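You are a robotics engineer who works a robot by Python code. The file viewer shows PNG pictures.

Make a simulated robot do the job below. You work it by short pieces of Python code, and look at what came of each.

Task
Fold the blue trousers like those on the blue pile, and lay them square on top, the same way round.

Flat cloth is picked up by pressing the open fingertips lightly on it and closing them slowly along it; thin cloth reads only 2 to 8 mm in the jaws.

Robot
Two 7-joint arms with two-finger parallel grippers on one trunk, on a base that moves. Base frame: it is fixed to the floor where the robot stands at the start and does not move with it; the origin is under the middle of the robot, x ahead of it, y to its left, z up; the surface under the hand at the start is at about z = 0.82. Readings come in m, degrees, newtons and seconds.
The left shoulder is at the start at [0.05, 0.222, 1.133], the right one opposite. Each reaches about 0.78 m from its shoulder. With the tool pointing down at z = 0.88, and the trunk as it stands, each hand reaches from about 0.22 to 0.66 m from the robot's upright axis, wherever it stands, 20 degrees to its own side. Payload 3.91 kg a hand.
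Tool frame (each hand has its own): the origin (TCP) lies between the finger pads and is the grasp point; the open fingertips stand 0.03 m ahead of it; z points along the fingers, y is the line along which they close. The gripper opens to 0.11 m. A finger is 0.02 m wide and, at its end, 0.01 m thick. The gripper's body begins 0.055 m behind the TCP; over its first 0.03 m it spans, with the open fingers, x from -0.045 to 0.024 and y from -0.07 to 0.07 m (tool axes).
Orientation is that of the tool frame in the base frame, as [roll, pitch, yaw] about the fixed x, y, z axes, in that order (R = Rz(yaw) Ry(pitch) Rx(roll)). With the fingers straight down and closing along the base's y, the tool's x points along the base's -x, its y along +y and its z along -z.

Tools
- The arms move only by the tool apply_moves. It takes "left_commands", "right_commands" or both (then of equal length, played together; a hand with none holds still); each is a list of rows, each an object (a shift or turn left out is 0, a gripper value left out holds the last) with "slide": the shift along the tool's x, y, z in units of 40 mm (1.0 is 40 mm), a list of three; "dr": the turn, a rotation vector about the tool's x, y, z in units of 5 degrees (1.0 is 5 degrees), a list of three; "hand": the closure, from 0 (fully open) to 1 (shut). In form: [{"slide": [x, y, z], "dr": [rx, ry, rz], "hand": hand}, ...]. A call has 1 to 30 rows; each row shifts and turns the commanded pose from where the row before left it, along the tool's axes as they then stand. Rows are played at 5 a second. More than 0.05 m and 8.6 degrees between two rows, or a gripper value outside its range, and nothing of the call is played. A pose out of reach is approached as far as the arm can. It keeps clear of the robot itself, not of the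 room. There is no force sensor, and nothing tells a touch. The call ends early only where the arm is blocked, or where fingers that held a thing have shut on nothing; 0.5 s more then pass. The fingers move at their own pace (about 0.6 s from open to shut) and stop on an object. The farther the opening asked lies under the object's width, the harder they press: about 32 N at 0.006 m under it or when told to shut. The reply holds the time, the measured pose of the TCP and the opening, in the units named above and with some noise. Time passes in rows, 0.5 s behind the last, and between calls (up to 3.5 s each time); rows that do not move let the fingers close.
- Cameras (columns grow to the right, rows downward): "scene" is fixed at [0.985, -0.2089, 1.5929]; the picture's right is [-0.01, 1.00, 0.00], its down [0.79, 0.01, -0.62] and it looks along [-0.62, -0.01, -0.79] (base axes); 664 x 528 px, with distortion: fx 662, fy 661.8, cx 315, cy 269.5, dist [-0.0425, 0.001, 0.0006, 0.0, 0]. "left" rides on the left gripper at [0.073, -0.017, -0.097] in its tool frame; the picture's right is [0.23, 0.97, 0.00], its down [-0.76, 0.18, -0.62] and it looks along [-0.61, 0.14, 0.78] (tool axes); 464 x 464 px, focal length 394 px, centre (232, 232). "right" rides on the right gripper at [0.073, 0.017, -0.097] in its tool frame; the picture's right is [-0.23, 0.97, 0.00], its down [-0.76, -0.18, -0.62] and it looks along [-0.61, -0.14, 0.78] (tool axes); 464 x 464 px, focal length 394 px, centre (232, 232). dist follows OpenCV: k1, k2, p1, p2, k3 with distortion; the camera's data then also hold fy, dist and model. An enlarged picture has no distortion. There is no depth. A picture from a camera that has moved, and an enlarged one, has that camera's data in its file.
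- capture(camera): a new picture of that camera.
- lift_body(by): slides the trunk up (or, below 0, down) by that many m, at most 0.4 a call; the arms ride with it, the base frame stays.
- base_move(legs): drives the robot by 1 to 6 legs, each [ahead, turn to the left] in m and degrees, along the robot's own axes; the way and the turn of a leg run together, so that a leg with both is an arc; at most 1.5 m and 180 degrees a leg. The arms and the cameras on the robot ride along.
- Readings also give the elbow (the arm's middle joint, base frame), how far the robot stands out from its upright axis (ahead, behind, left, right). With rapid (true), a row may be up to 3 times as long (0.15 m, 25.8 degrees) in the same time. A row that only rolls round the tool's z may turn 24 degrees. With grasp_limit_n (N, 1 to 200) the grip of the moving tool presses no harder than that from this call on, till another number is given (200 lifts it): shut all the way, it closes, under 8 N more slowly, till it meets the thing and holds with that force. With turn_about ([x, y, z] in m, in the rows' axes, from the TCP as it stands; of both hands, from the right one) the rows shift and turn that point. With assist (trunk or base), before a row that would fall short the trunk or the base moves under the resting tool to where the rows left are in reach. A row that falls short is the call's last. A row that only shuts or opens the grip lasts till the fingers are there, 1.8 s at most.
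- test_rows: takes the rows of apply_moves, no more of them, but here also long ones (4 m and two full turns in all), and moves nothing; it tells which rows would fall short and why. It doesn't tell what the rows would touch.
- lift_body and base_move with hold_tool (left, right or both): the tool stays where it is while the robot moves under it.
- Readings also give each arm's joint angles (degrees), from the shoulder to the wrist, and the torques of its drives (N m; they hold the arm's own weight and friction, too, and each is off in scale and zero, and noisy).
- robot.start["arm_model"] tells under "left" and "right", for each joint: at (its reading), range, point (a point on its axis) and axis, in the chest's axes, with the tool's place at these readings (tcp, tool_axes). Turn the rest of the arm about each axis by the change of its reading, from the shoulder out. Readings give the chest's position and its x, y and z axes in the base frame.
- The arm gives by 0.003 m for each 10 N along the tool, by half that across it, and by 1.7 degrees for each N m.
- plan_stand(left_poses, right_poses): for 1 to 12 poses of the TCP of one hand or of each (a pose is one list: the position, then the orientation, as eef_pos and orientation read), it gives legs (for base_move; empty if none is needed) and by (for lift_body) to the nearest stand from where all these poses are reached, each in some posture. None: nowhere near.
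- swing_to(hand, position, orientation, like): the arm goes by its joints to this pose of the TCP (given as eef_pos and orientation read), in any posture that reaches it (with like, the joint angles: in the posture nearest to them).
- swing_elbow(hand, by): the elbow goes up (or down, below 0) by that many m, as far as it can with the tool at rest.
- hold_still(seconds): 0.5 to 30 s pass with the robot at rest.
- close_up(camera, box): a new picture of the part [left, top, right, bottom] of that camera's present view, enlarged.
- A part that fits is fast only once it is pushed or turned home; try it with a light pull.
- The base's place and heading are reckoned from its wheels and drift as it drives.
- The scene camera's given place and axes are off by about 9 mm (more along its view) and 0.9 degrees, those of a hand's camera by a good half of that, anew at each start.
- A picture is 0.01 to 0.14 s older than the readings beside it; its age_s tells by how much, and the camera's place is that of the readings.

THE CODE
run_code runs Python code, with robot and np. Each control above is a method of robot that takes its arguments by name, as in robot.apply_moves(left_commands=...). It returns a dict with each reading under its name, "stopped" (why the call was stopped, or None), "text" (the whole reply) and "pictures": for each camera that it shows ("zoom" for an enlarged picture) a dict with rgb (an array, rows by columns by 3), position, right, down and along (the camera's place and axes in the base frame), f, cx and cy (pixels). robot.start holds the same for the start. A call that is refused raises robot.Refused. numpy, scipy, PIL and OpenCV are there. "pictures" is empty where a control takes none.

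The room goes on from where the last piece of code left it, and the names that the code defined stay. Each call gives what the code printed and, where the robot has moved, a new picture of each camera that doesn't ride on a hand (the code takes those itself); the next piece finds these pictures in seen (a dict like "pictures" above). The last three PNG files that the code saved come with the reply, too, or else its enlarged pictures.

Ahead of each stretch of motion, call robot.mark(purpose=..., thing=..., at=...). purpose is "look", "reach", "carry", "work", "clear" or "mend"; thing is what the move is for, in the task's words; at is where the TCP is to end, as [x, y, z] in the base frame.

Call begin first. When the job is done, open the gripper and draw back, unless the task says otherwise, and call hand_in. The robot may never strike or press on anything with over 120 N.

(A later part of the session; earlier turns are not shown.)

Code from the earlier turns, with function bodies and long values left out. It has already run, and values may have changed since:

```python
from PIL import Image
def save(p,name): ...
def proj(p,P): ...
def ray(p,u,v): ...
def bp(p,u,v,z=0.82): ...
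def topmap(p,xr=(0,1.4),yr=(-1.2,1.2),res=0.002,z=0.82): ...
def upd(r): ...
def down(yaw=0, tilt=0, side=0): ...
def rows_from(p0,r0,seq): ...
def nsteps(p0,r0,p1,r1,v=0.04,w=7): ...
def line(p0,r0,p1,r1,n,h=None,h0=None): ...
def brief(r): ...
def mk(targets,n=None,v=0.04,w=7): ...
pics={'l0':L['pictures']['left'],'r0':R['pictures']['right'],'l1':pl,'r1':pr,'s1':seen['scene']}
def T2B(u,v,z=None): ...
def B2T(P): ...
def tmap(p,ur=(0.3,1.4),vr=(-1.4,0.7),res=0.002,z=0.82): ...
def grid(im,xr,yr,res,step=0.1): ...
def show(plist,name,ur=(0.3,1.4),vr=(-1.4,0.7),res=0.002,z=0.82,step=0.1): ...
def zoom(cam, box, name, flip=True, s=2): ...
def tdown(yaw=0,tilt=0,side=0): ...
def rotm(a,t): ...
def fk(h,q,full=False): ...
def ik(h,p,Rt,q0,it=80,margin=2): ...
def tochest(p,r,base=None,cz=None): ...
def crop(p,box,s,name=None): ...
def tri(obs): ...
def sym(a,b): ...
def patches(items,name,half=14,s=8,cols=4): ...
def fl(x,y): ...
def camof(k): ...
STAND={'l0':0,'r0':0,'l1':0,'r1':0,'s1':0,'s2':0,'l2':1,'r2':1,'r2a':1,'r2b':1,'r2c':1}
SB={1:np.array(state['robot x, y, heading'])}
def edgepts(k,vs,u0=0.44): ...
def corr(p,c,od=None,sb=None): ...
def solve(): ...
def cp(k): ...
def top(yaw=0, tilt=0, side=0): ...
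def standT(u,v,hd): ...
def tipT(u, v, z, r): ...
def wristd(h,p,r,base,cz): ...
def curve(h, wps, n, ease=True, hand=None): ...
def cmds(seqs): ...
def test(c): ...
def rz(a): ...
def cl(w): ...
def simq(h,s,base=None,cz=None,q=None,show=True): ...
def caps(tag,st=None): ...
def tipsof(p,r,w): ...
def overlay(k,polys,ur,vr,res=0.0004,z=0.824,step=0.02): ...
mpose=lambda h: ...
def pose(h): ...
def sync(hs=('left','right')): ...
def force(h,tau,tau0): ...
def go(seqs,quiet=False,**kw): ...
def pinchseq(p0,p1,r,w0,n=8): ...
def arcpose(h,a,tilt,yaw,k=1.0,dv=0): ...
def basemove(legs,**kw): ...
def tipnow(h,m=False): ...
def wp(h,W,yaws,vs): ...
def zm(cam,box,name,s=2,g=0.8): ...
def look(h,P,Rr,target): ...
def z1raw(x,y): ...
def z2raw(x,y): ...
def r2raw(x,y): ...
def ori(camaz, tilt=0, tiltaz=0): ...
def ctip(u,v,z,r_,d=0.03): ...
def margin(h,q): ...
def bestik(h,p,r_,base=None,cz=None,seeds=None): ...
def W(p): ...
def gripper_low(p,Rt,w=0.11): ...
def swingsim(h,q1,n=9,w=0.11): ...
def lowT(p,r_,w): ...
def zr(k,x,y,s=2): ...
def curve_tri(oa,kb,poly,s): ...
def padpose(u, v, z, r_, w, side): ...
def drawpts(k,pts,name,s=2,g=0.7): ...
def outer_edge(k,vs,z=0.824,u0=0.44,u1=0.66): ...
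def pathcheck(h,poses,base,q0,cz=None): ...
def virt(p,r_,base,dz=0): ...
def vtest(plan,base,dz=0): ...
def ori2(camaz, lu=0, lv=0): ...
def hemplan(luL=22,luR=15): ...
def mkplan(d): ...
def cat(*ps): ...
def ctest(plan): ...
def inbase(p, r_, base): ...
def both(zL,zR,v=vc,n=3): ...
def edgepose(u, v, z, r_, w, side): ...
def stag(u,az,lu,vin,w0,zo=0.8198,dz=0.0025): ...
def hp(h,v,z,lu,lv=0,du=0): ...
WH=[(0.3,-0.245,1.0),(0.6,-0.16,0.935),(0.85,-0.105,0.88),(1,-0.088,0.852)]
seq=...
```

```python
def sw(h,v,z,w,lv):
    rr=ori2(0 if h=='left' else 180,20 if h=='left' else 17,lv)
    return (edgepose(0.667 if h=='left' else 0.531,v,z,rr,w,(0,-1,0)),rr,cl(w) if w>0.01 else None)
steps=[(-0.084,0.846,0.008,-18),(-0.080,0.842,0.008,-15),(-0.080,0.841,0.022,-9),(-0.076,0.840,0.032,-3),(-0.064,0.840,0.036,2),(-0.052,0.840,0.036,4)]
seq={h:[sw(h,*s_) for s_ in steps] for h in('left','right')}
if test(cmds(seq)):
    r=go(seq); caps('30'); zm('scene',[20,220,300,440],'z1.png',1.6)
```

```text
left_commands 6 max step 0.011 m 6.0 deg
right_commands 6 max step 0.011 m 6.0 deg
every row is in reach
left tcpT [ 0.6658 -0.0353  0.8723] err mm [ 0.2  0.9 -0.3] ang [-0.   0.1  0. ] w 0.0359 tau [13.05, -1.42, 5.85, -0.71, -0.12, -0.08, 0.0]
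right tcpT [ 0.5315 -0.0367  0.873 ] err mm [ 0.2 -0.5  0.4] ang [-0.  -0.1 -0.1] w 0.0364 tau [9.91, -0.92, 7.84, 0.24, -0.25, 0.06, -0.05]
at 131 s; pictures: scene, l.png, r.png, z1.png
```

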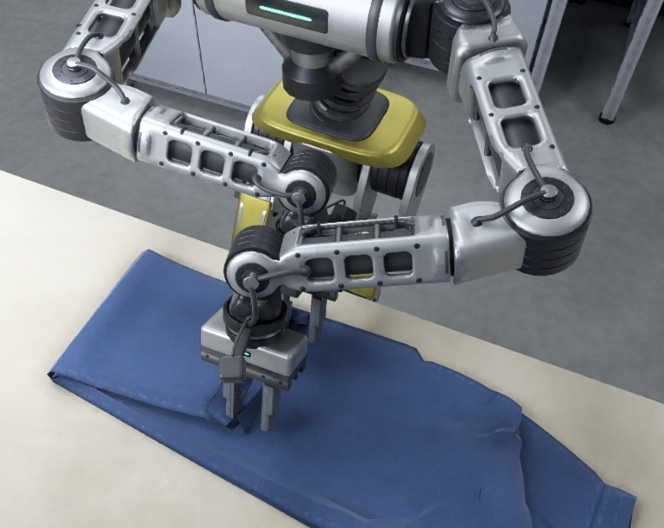

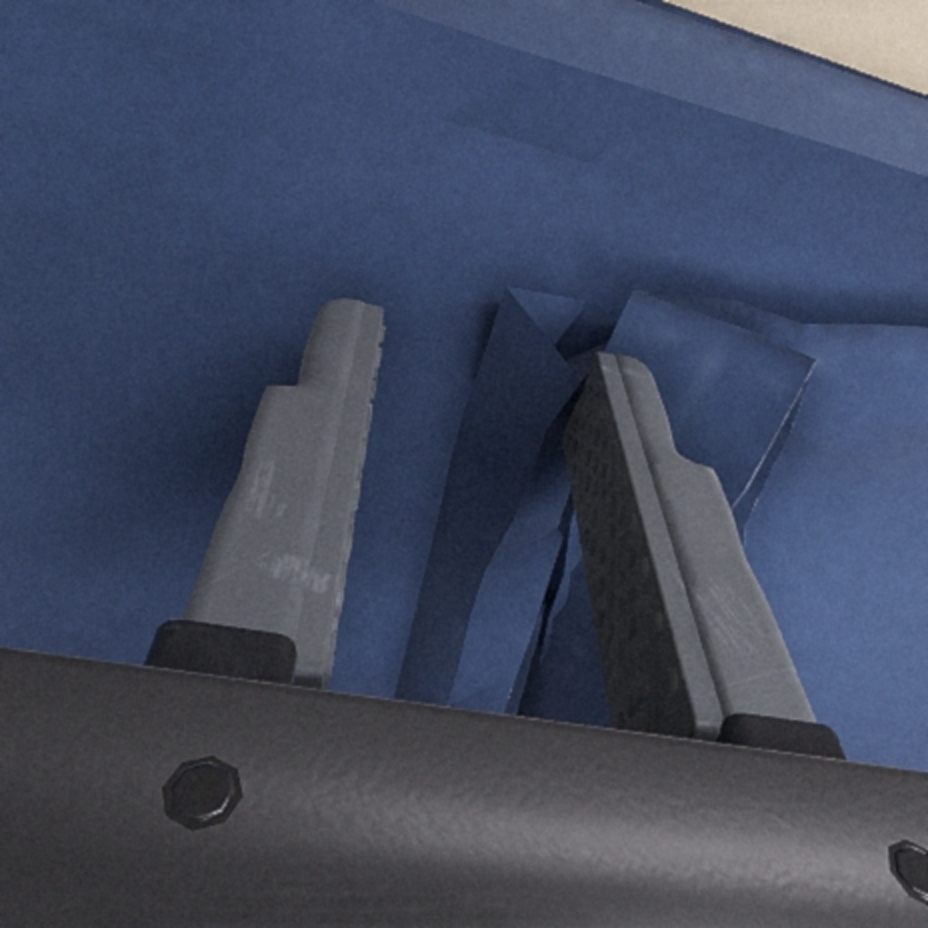

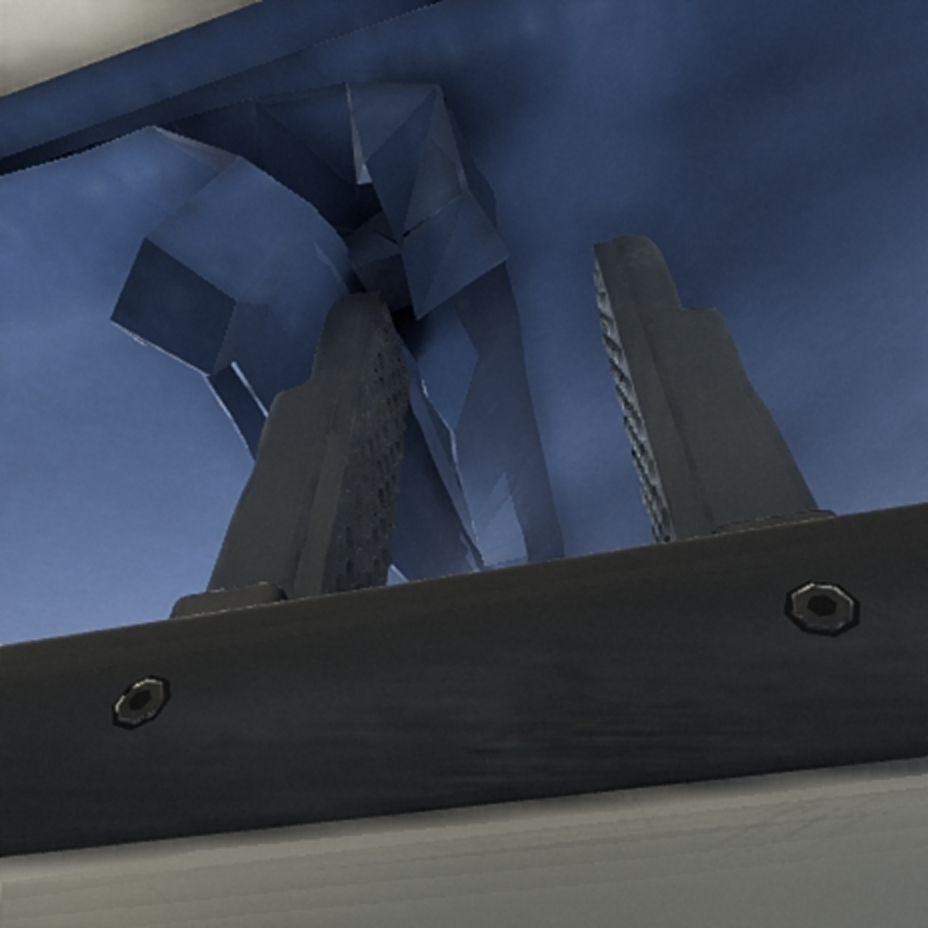

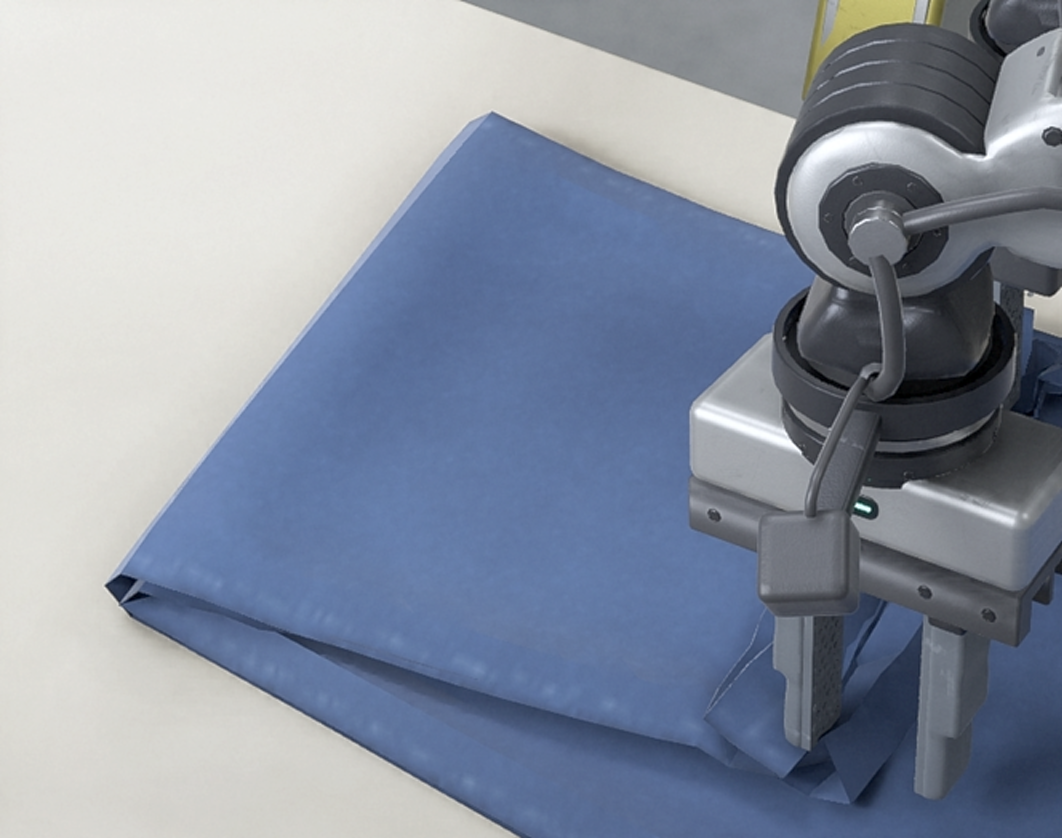

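```python
steps=[(-0.040,0.839,0.036,4),(-0.028,0.838,0.036,4),(-0.016,0.839,0.036,4),(-0.008,0.850,0.036,4),(-0.012,0.872,0.036,4),(-0.03,0.89,0.036,4)]
seq={h:[sw(h,*s_) for s_ in steps] for h in('left','right')}
if test(cmds(seq)):
    r=go(seq); caps('31'); zm('scene',[120,260,360,460],'z1.png',1.6)
```

```text
left_commands 6 max step 0.025 m 0.0 deg
right_commands 6 max step 0.025 m 0.0 deg
every row is in reach
left tcpT [ 0.6662 -0.0143  0.9229] err mm [ 0.5 -0.1  0.3] ang [-0.   0.1  0. ] w 0.0359 tau [12.25, -0.7, 6.46, -0.66, -0.18, 0.05, 0.05]
right tcpT [ 0.5319 -0.0145  0.9225] err mm [ 0.5 -0.3 -0.1] ang [ 0.  -0.2  0.1] w 0.0364 tau [10.16, -0.47, 8.16, -0.88, -0.11, -0.04, -0.1]
at 132 s; pictures: scene, l.png, r.png, z1.png
```

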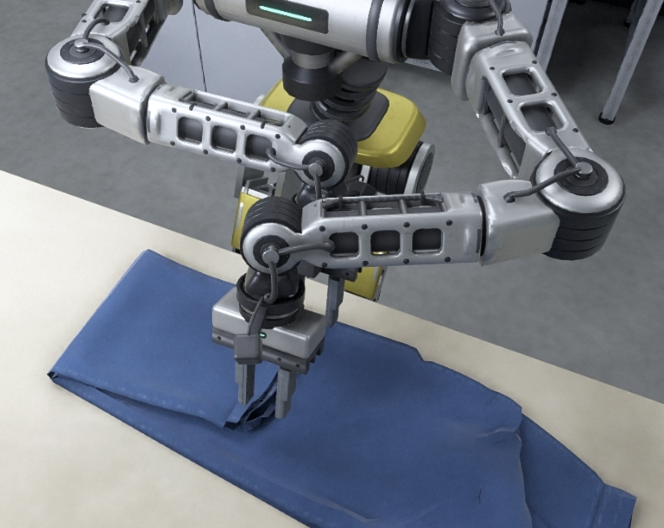

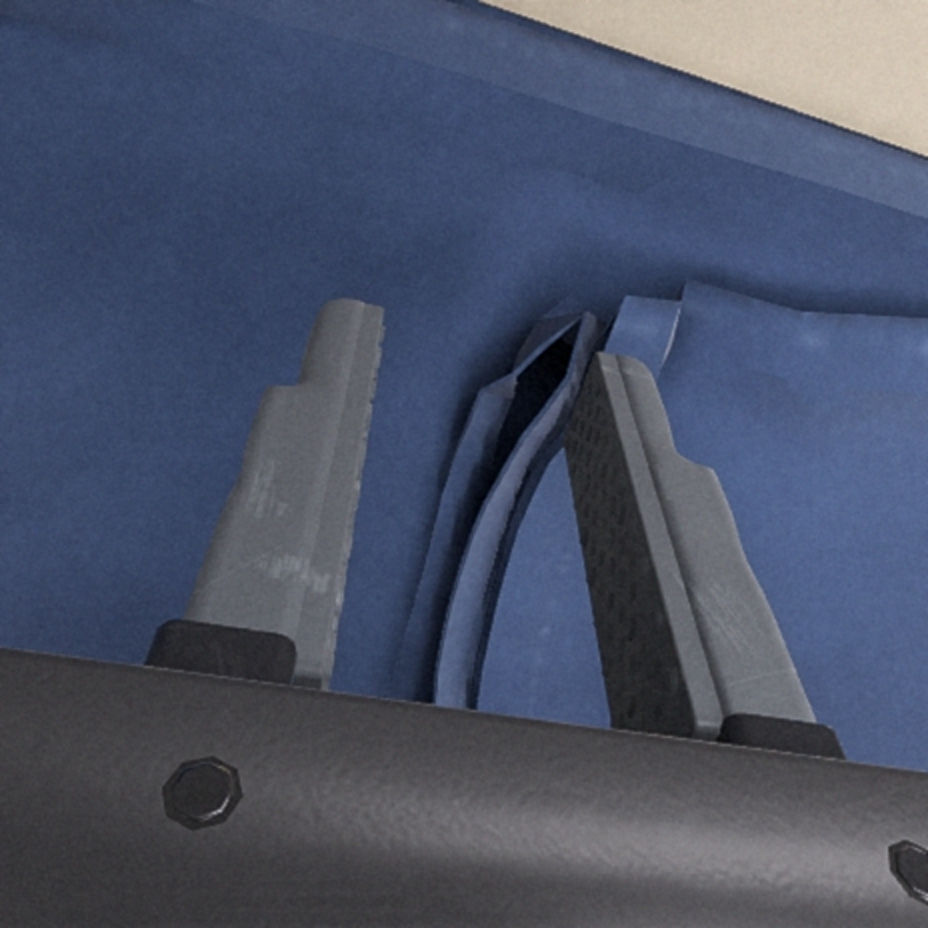

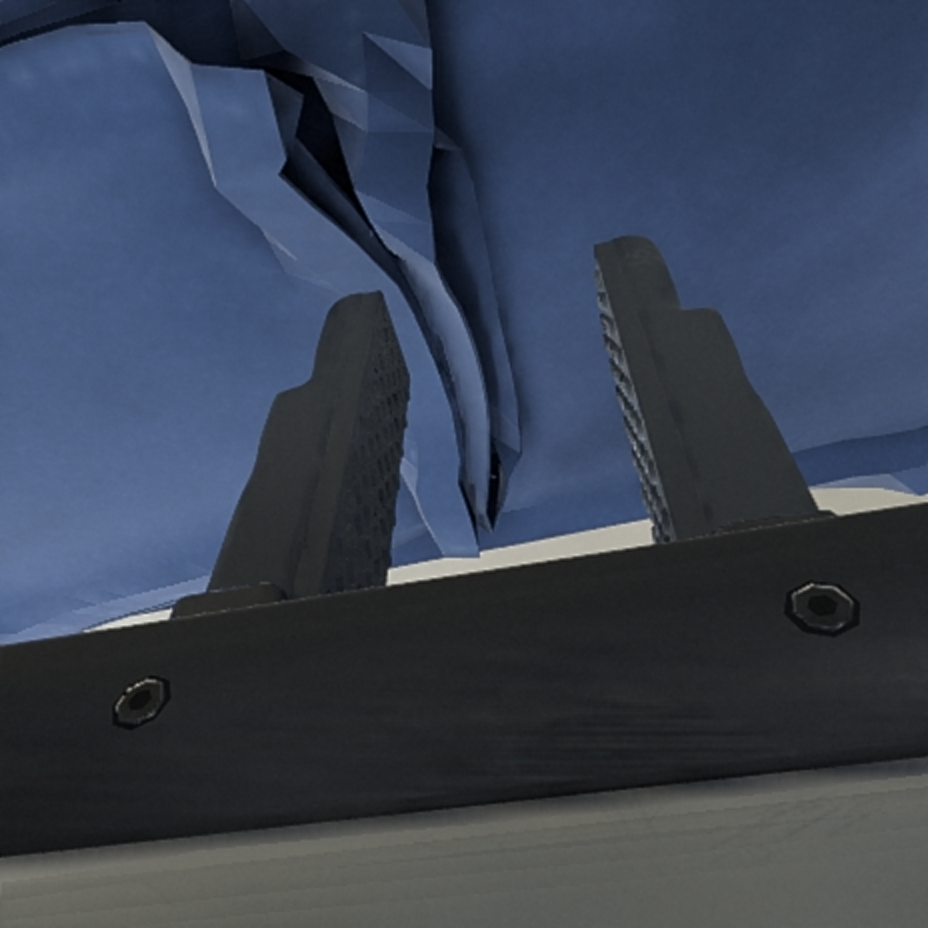

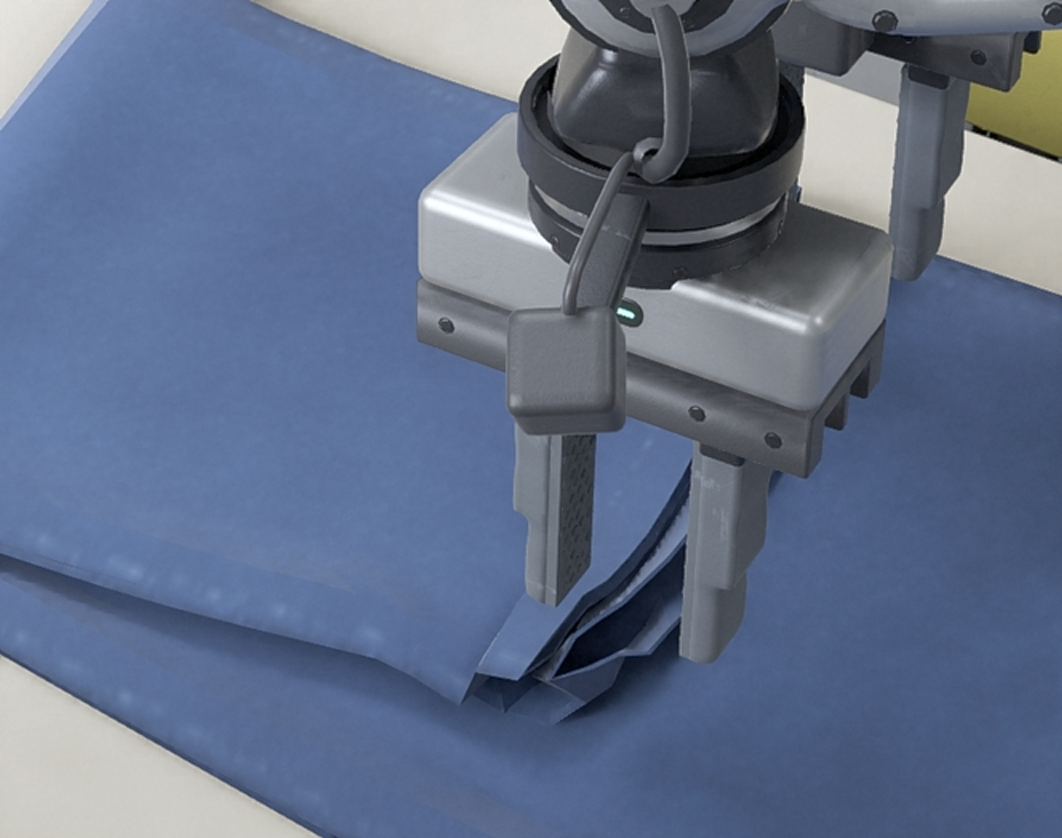

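```python
RL=ori2(20,22); RR=ori2(150,20)
seq={'left':curve('left',[(0.4,ctip(0.70,0.12,1.0,ori2(8,22)),ori2(8,22)),(1,ctip(0.70,0.32,1.03,RL),RL)],13,hand=([0,1],[cl(0.036),0])),
     'right':curve('right',[(1,ctip(0.60,-0.17,1.03,ori2(170,22)),ori2(170,22))],13)}
if test(cmds(seq)):
    robot.mark(purpose='reach',thing='the waist of the blue trousers',at=seq['left'][-1][0].tolist())
    r=go(seq); brief(r); caps('32'); pics['s32']=seen['scene']; STAND['s32']=0
    show([cp('l32')],'m2.png',ur=(0.45,0.85),vr=(0.1,0.55),res=0.0005,z=0.826,step=0.05)
```

```text
left_commands 13 max step 0.036 m 2.3 deg
right_commands 13 max step 0.021 m 1.0 deg
every row is in reach
left tcpT [0.6894 0.3198 1.0584] err mm [ 0.7 -0.2  0.6] ang [-0.  -0.2 -0.2] w 0.1095 tau [9.31, -2.51, 6.01, -0.6, 0.02, 0.34, 0.09]
right tcpT [ 0.5889 -0.1706  1.058 ] err mm [ 0.1 -0.6  0.2] ang [ 0.1 -0.1  0. ] w 0.0364 tau [10.37, 0.23, 7.71, -2.3, -0.42, 0.16, 0.01]
t 135.6 stopped None
left [0.7596, 0.025, 1.0584] [172.1, -20.8, -1.8] 0.1095 q [97.8, 71.3, -80.8, 75.1, 86.1, -84.6, -155.1]
right [0.4754, -0.3871, 1.058] [175.8, 21.7, 146.2] 0.0364 q [101.9, 14.9, -83.3, 103.7, 81.4, -95.4, 96.3]
base [0.0806, -0.2141, -24.8] out [0.55, 0.29, 0.57, 0.33] chest [0.0854, -0.2175, 1.1338] trunk [-0.375, 0.108]
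at 136 s; pictures: scene, l.png, r.png, m2.png
```

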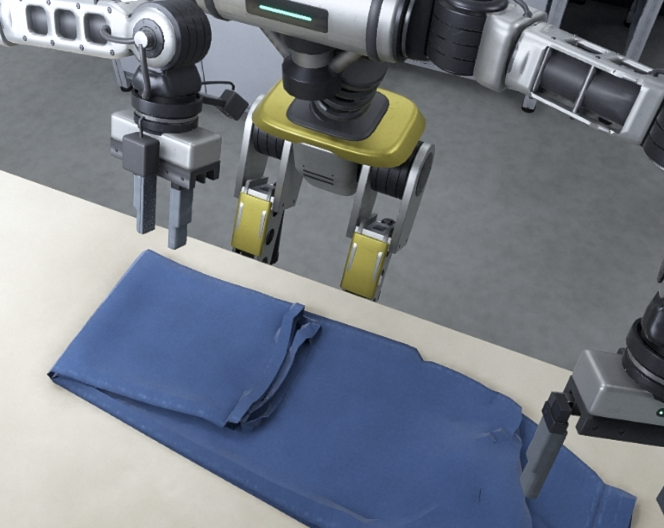

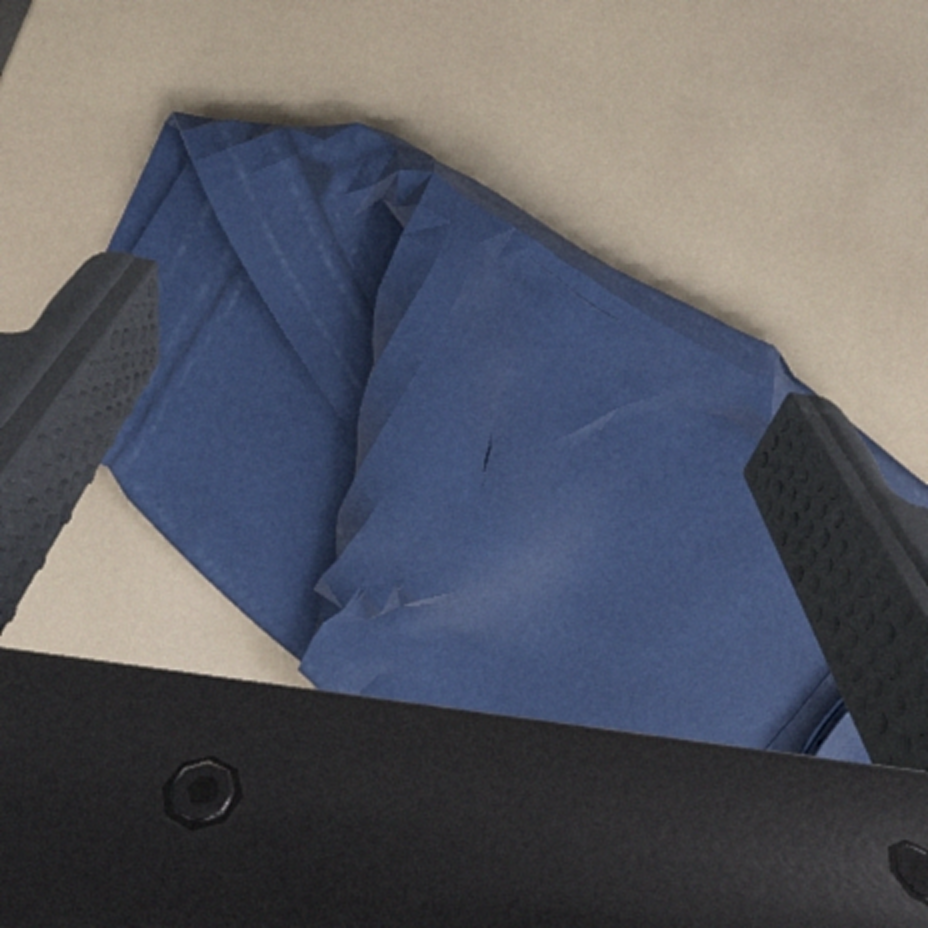

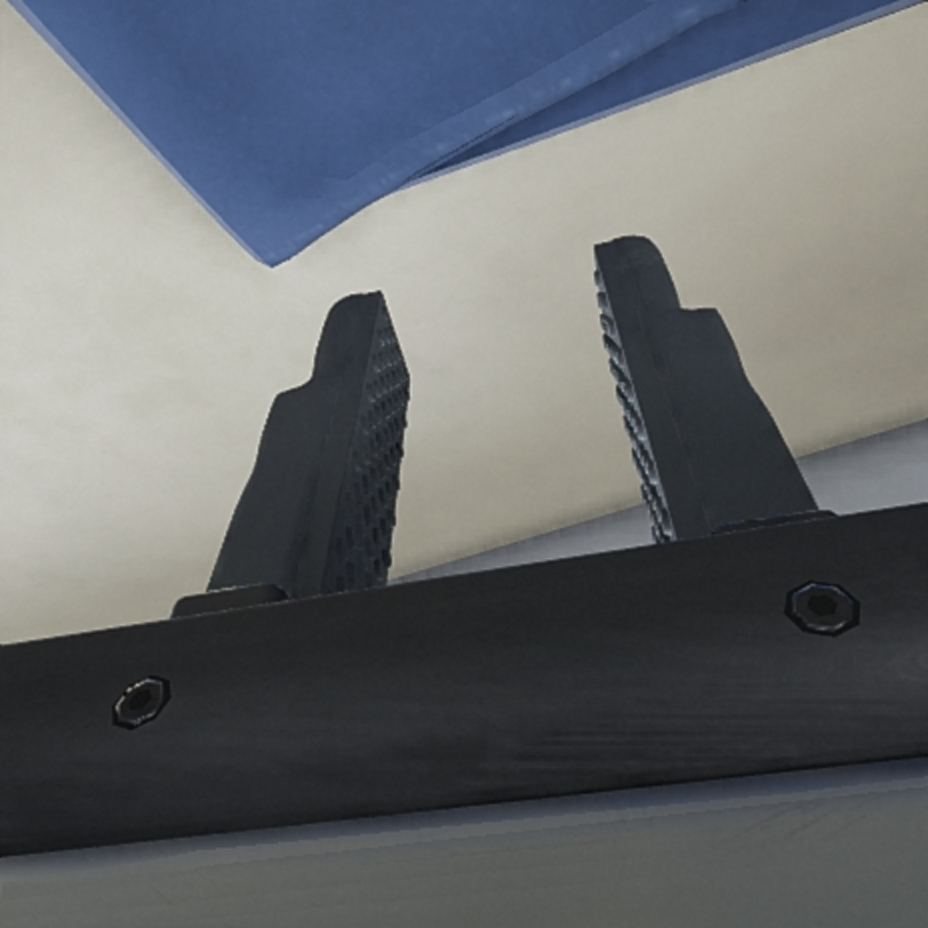

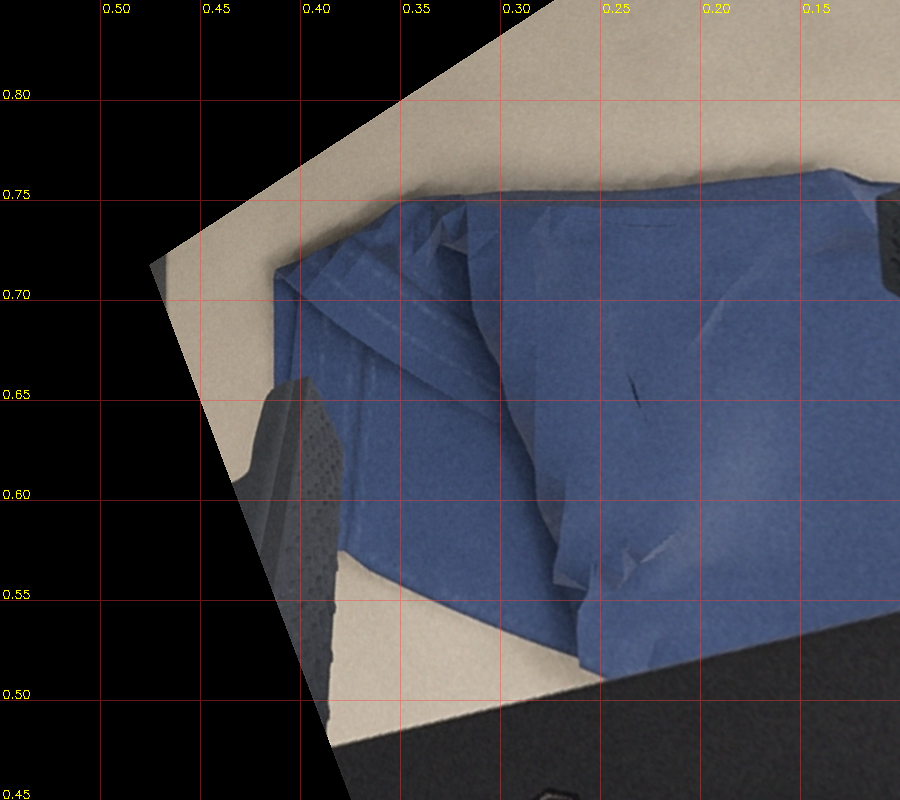

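```python
pics['l32a']=zm('left',[60,40,260,240],'z1.png',g=0.55); STAND['l32a']=max(SB)
pics['l32b']=zm('left',[100,180,280,360],'z2.png',g=0.55); STAND['l32b']=max(SB)
im,_=tmap(cp('l32a'),(0.6,0.8),(0.23,0.45),0.00025,0.828); im=np.clip((im/255.)**0.55*255,0,255).astype(np.uint8); Image.fromarray(grid(im,(0.6,0.8),(0.23,0.45),0.00025,0.02)).save('m.png')
```

```text
at 136 s; pictures: z1.png, z2.png, m.png
```

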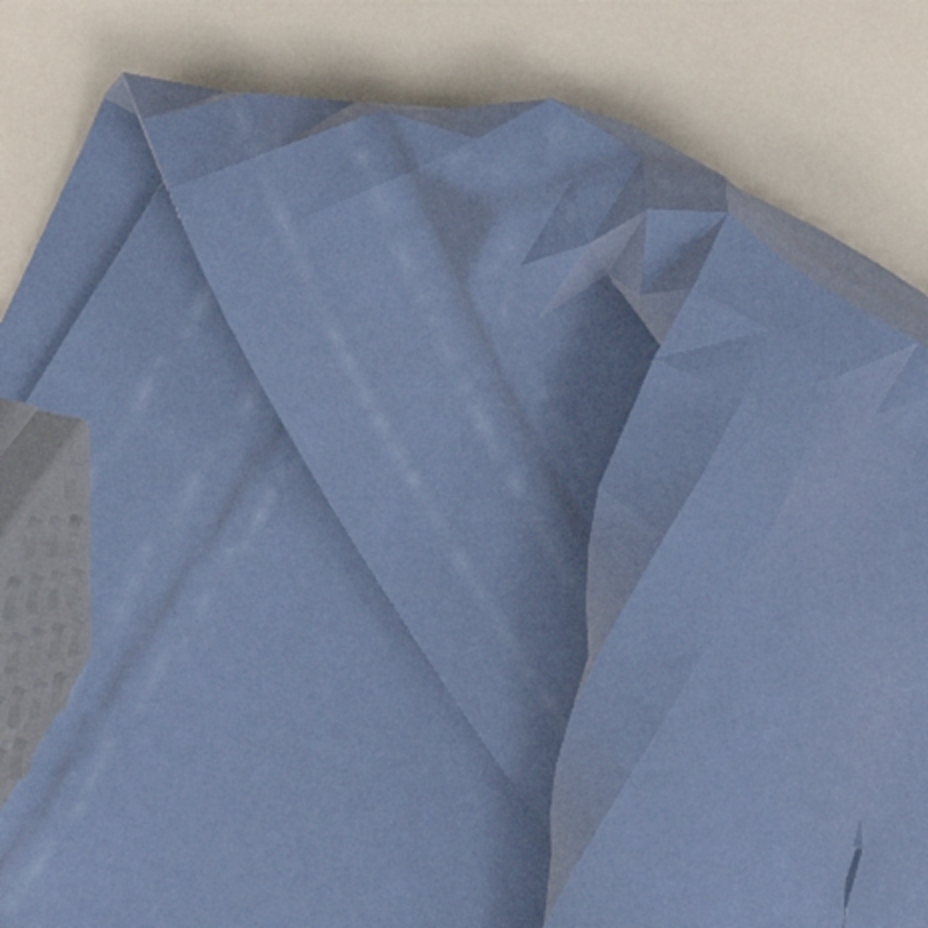

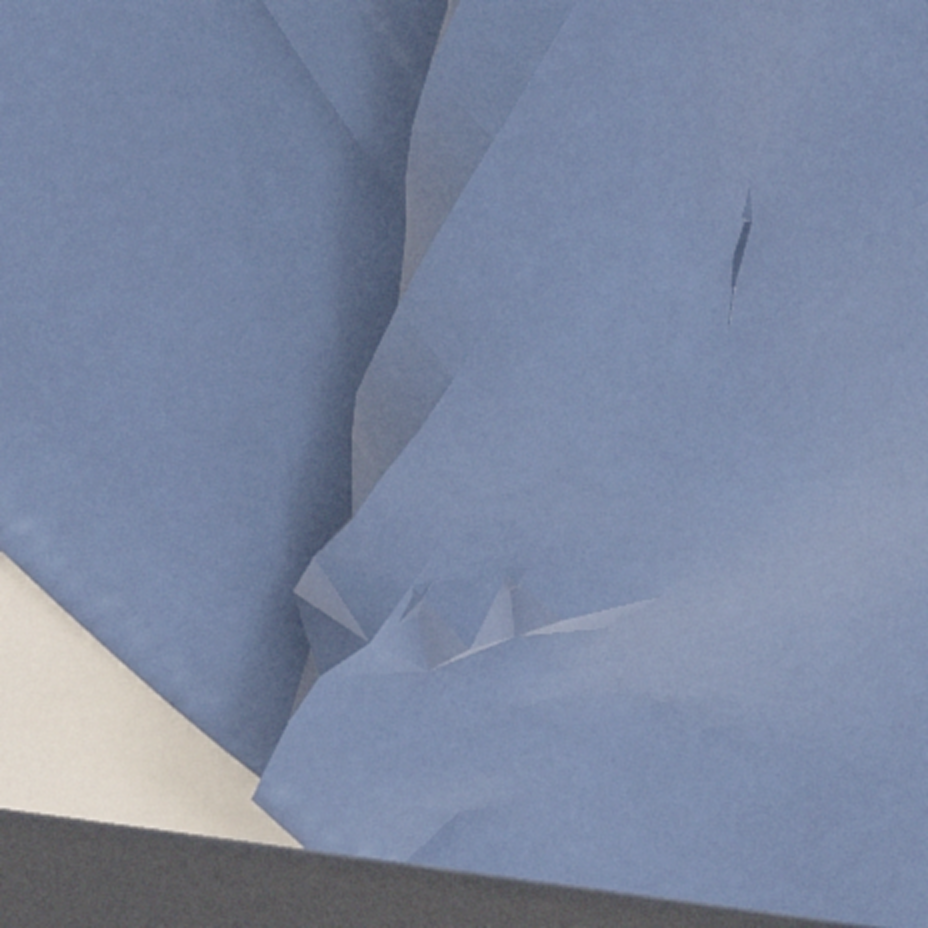

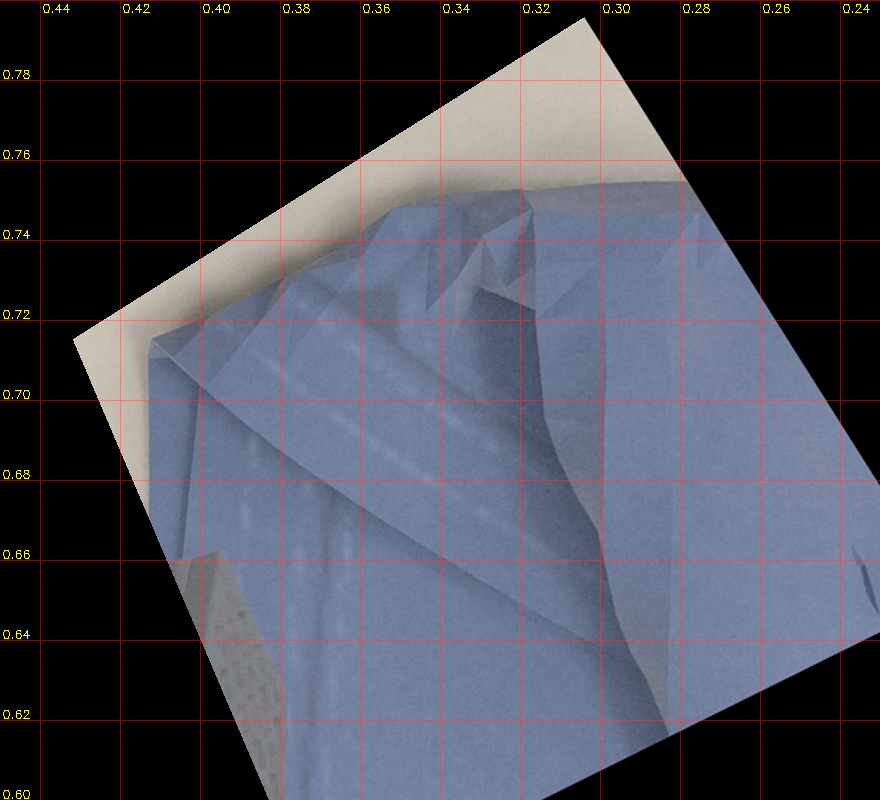

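```python
import inspect, time
caps('w0')
pics['sw0']=robot.capture(camera='scene')['pictures']['scene']; STAND['sw0']=0
show([cp('sw0')],'s.png',ur=(0.40,0.90),vr=(-0.45,0.5),res=0.001,z=0.825,step=0.05)
```

```text
at 136 s; pictures: l.png, r.png, s.png
```

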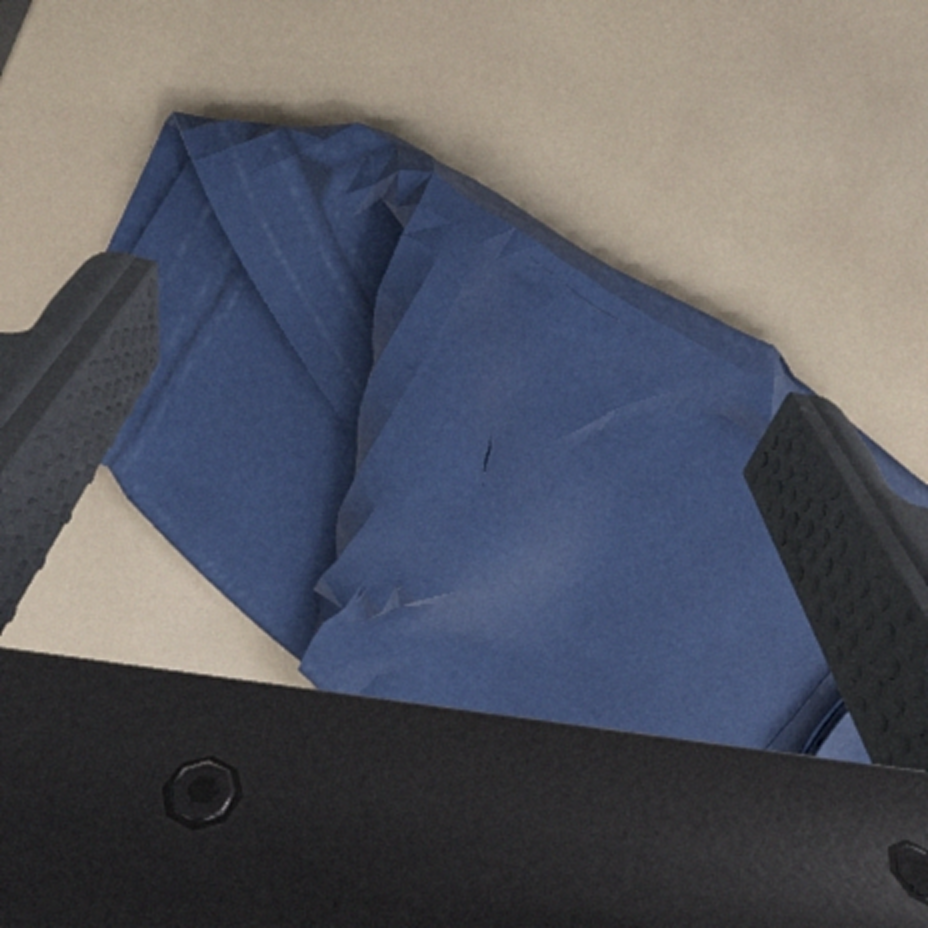

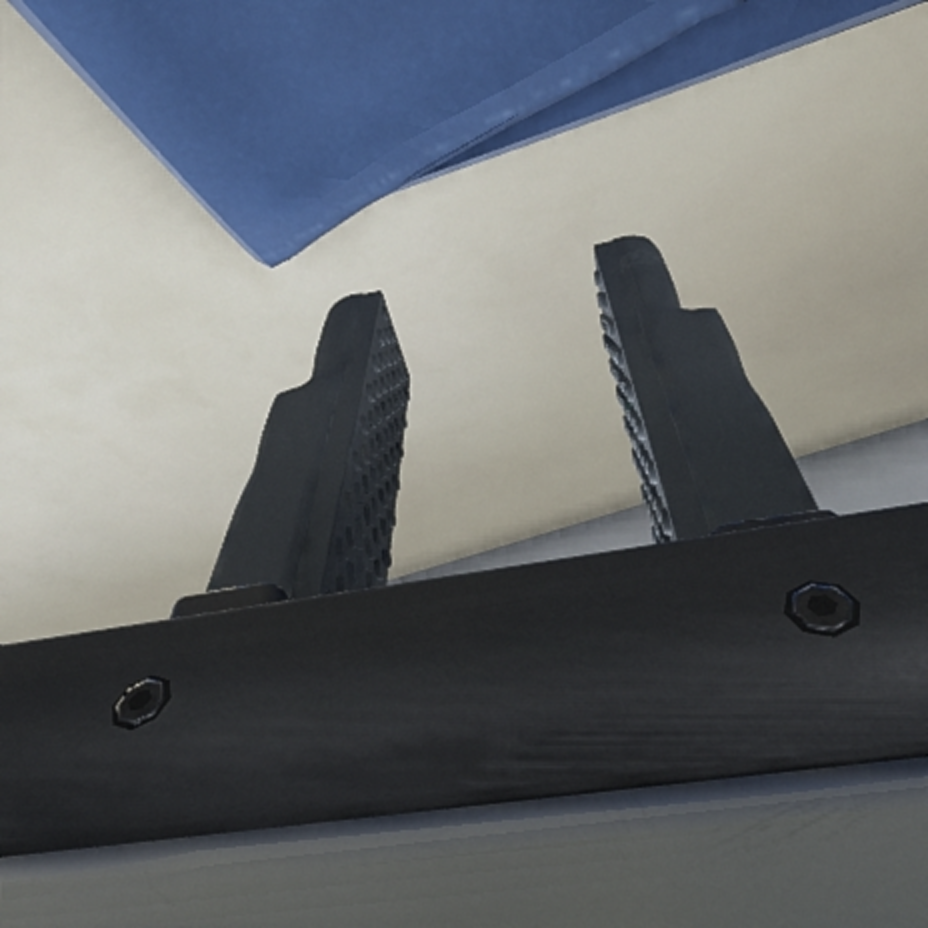

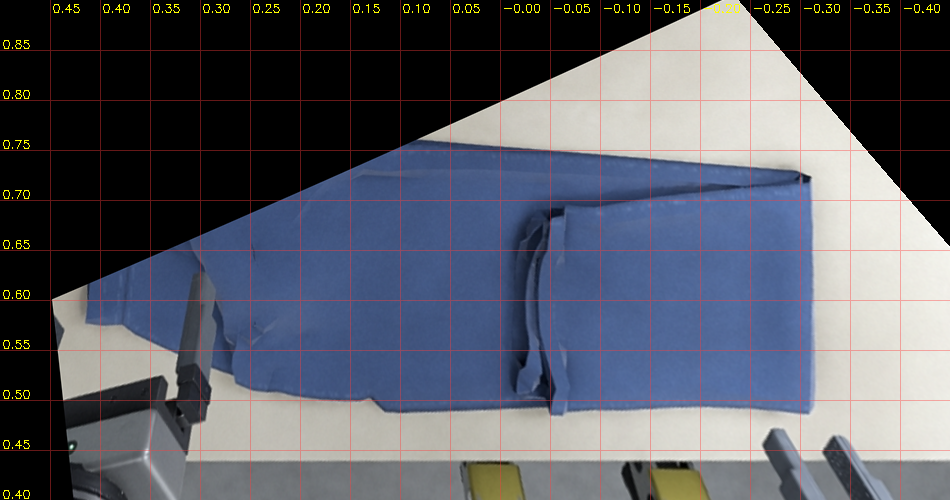

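```python
show([cp('lw0')],'m.png',ur=(0.48,0.82),vr=(0.05,0.47),res=0.0004,z=0.828,step=0.05)
z=zm('left',[30,40,230,240],'z1.png',s=2,g=0.6)
z=zm('left',[60,170,260,370],'z2.png',s=2,g=0.6)
```

```text
at 136 s; pictures: m.png, z1.png, z2.png
```

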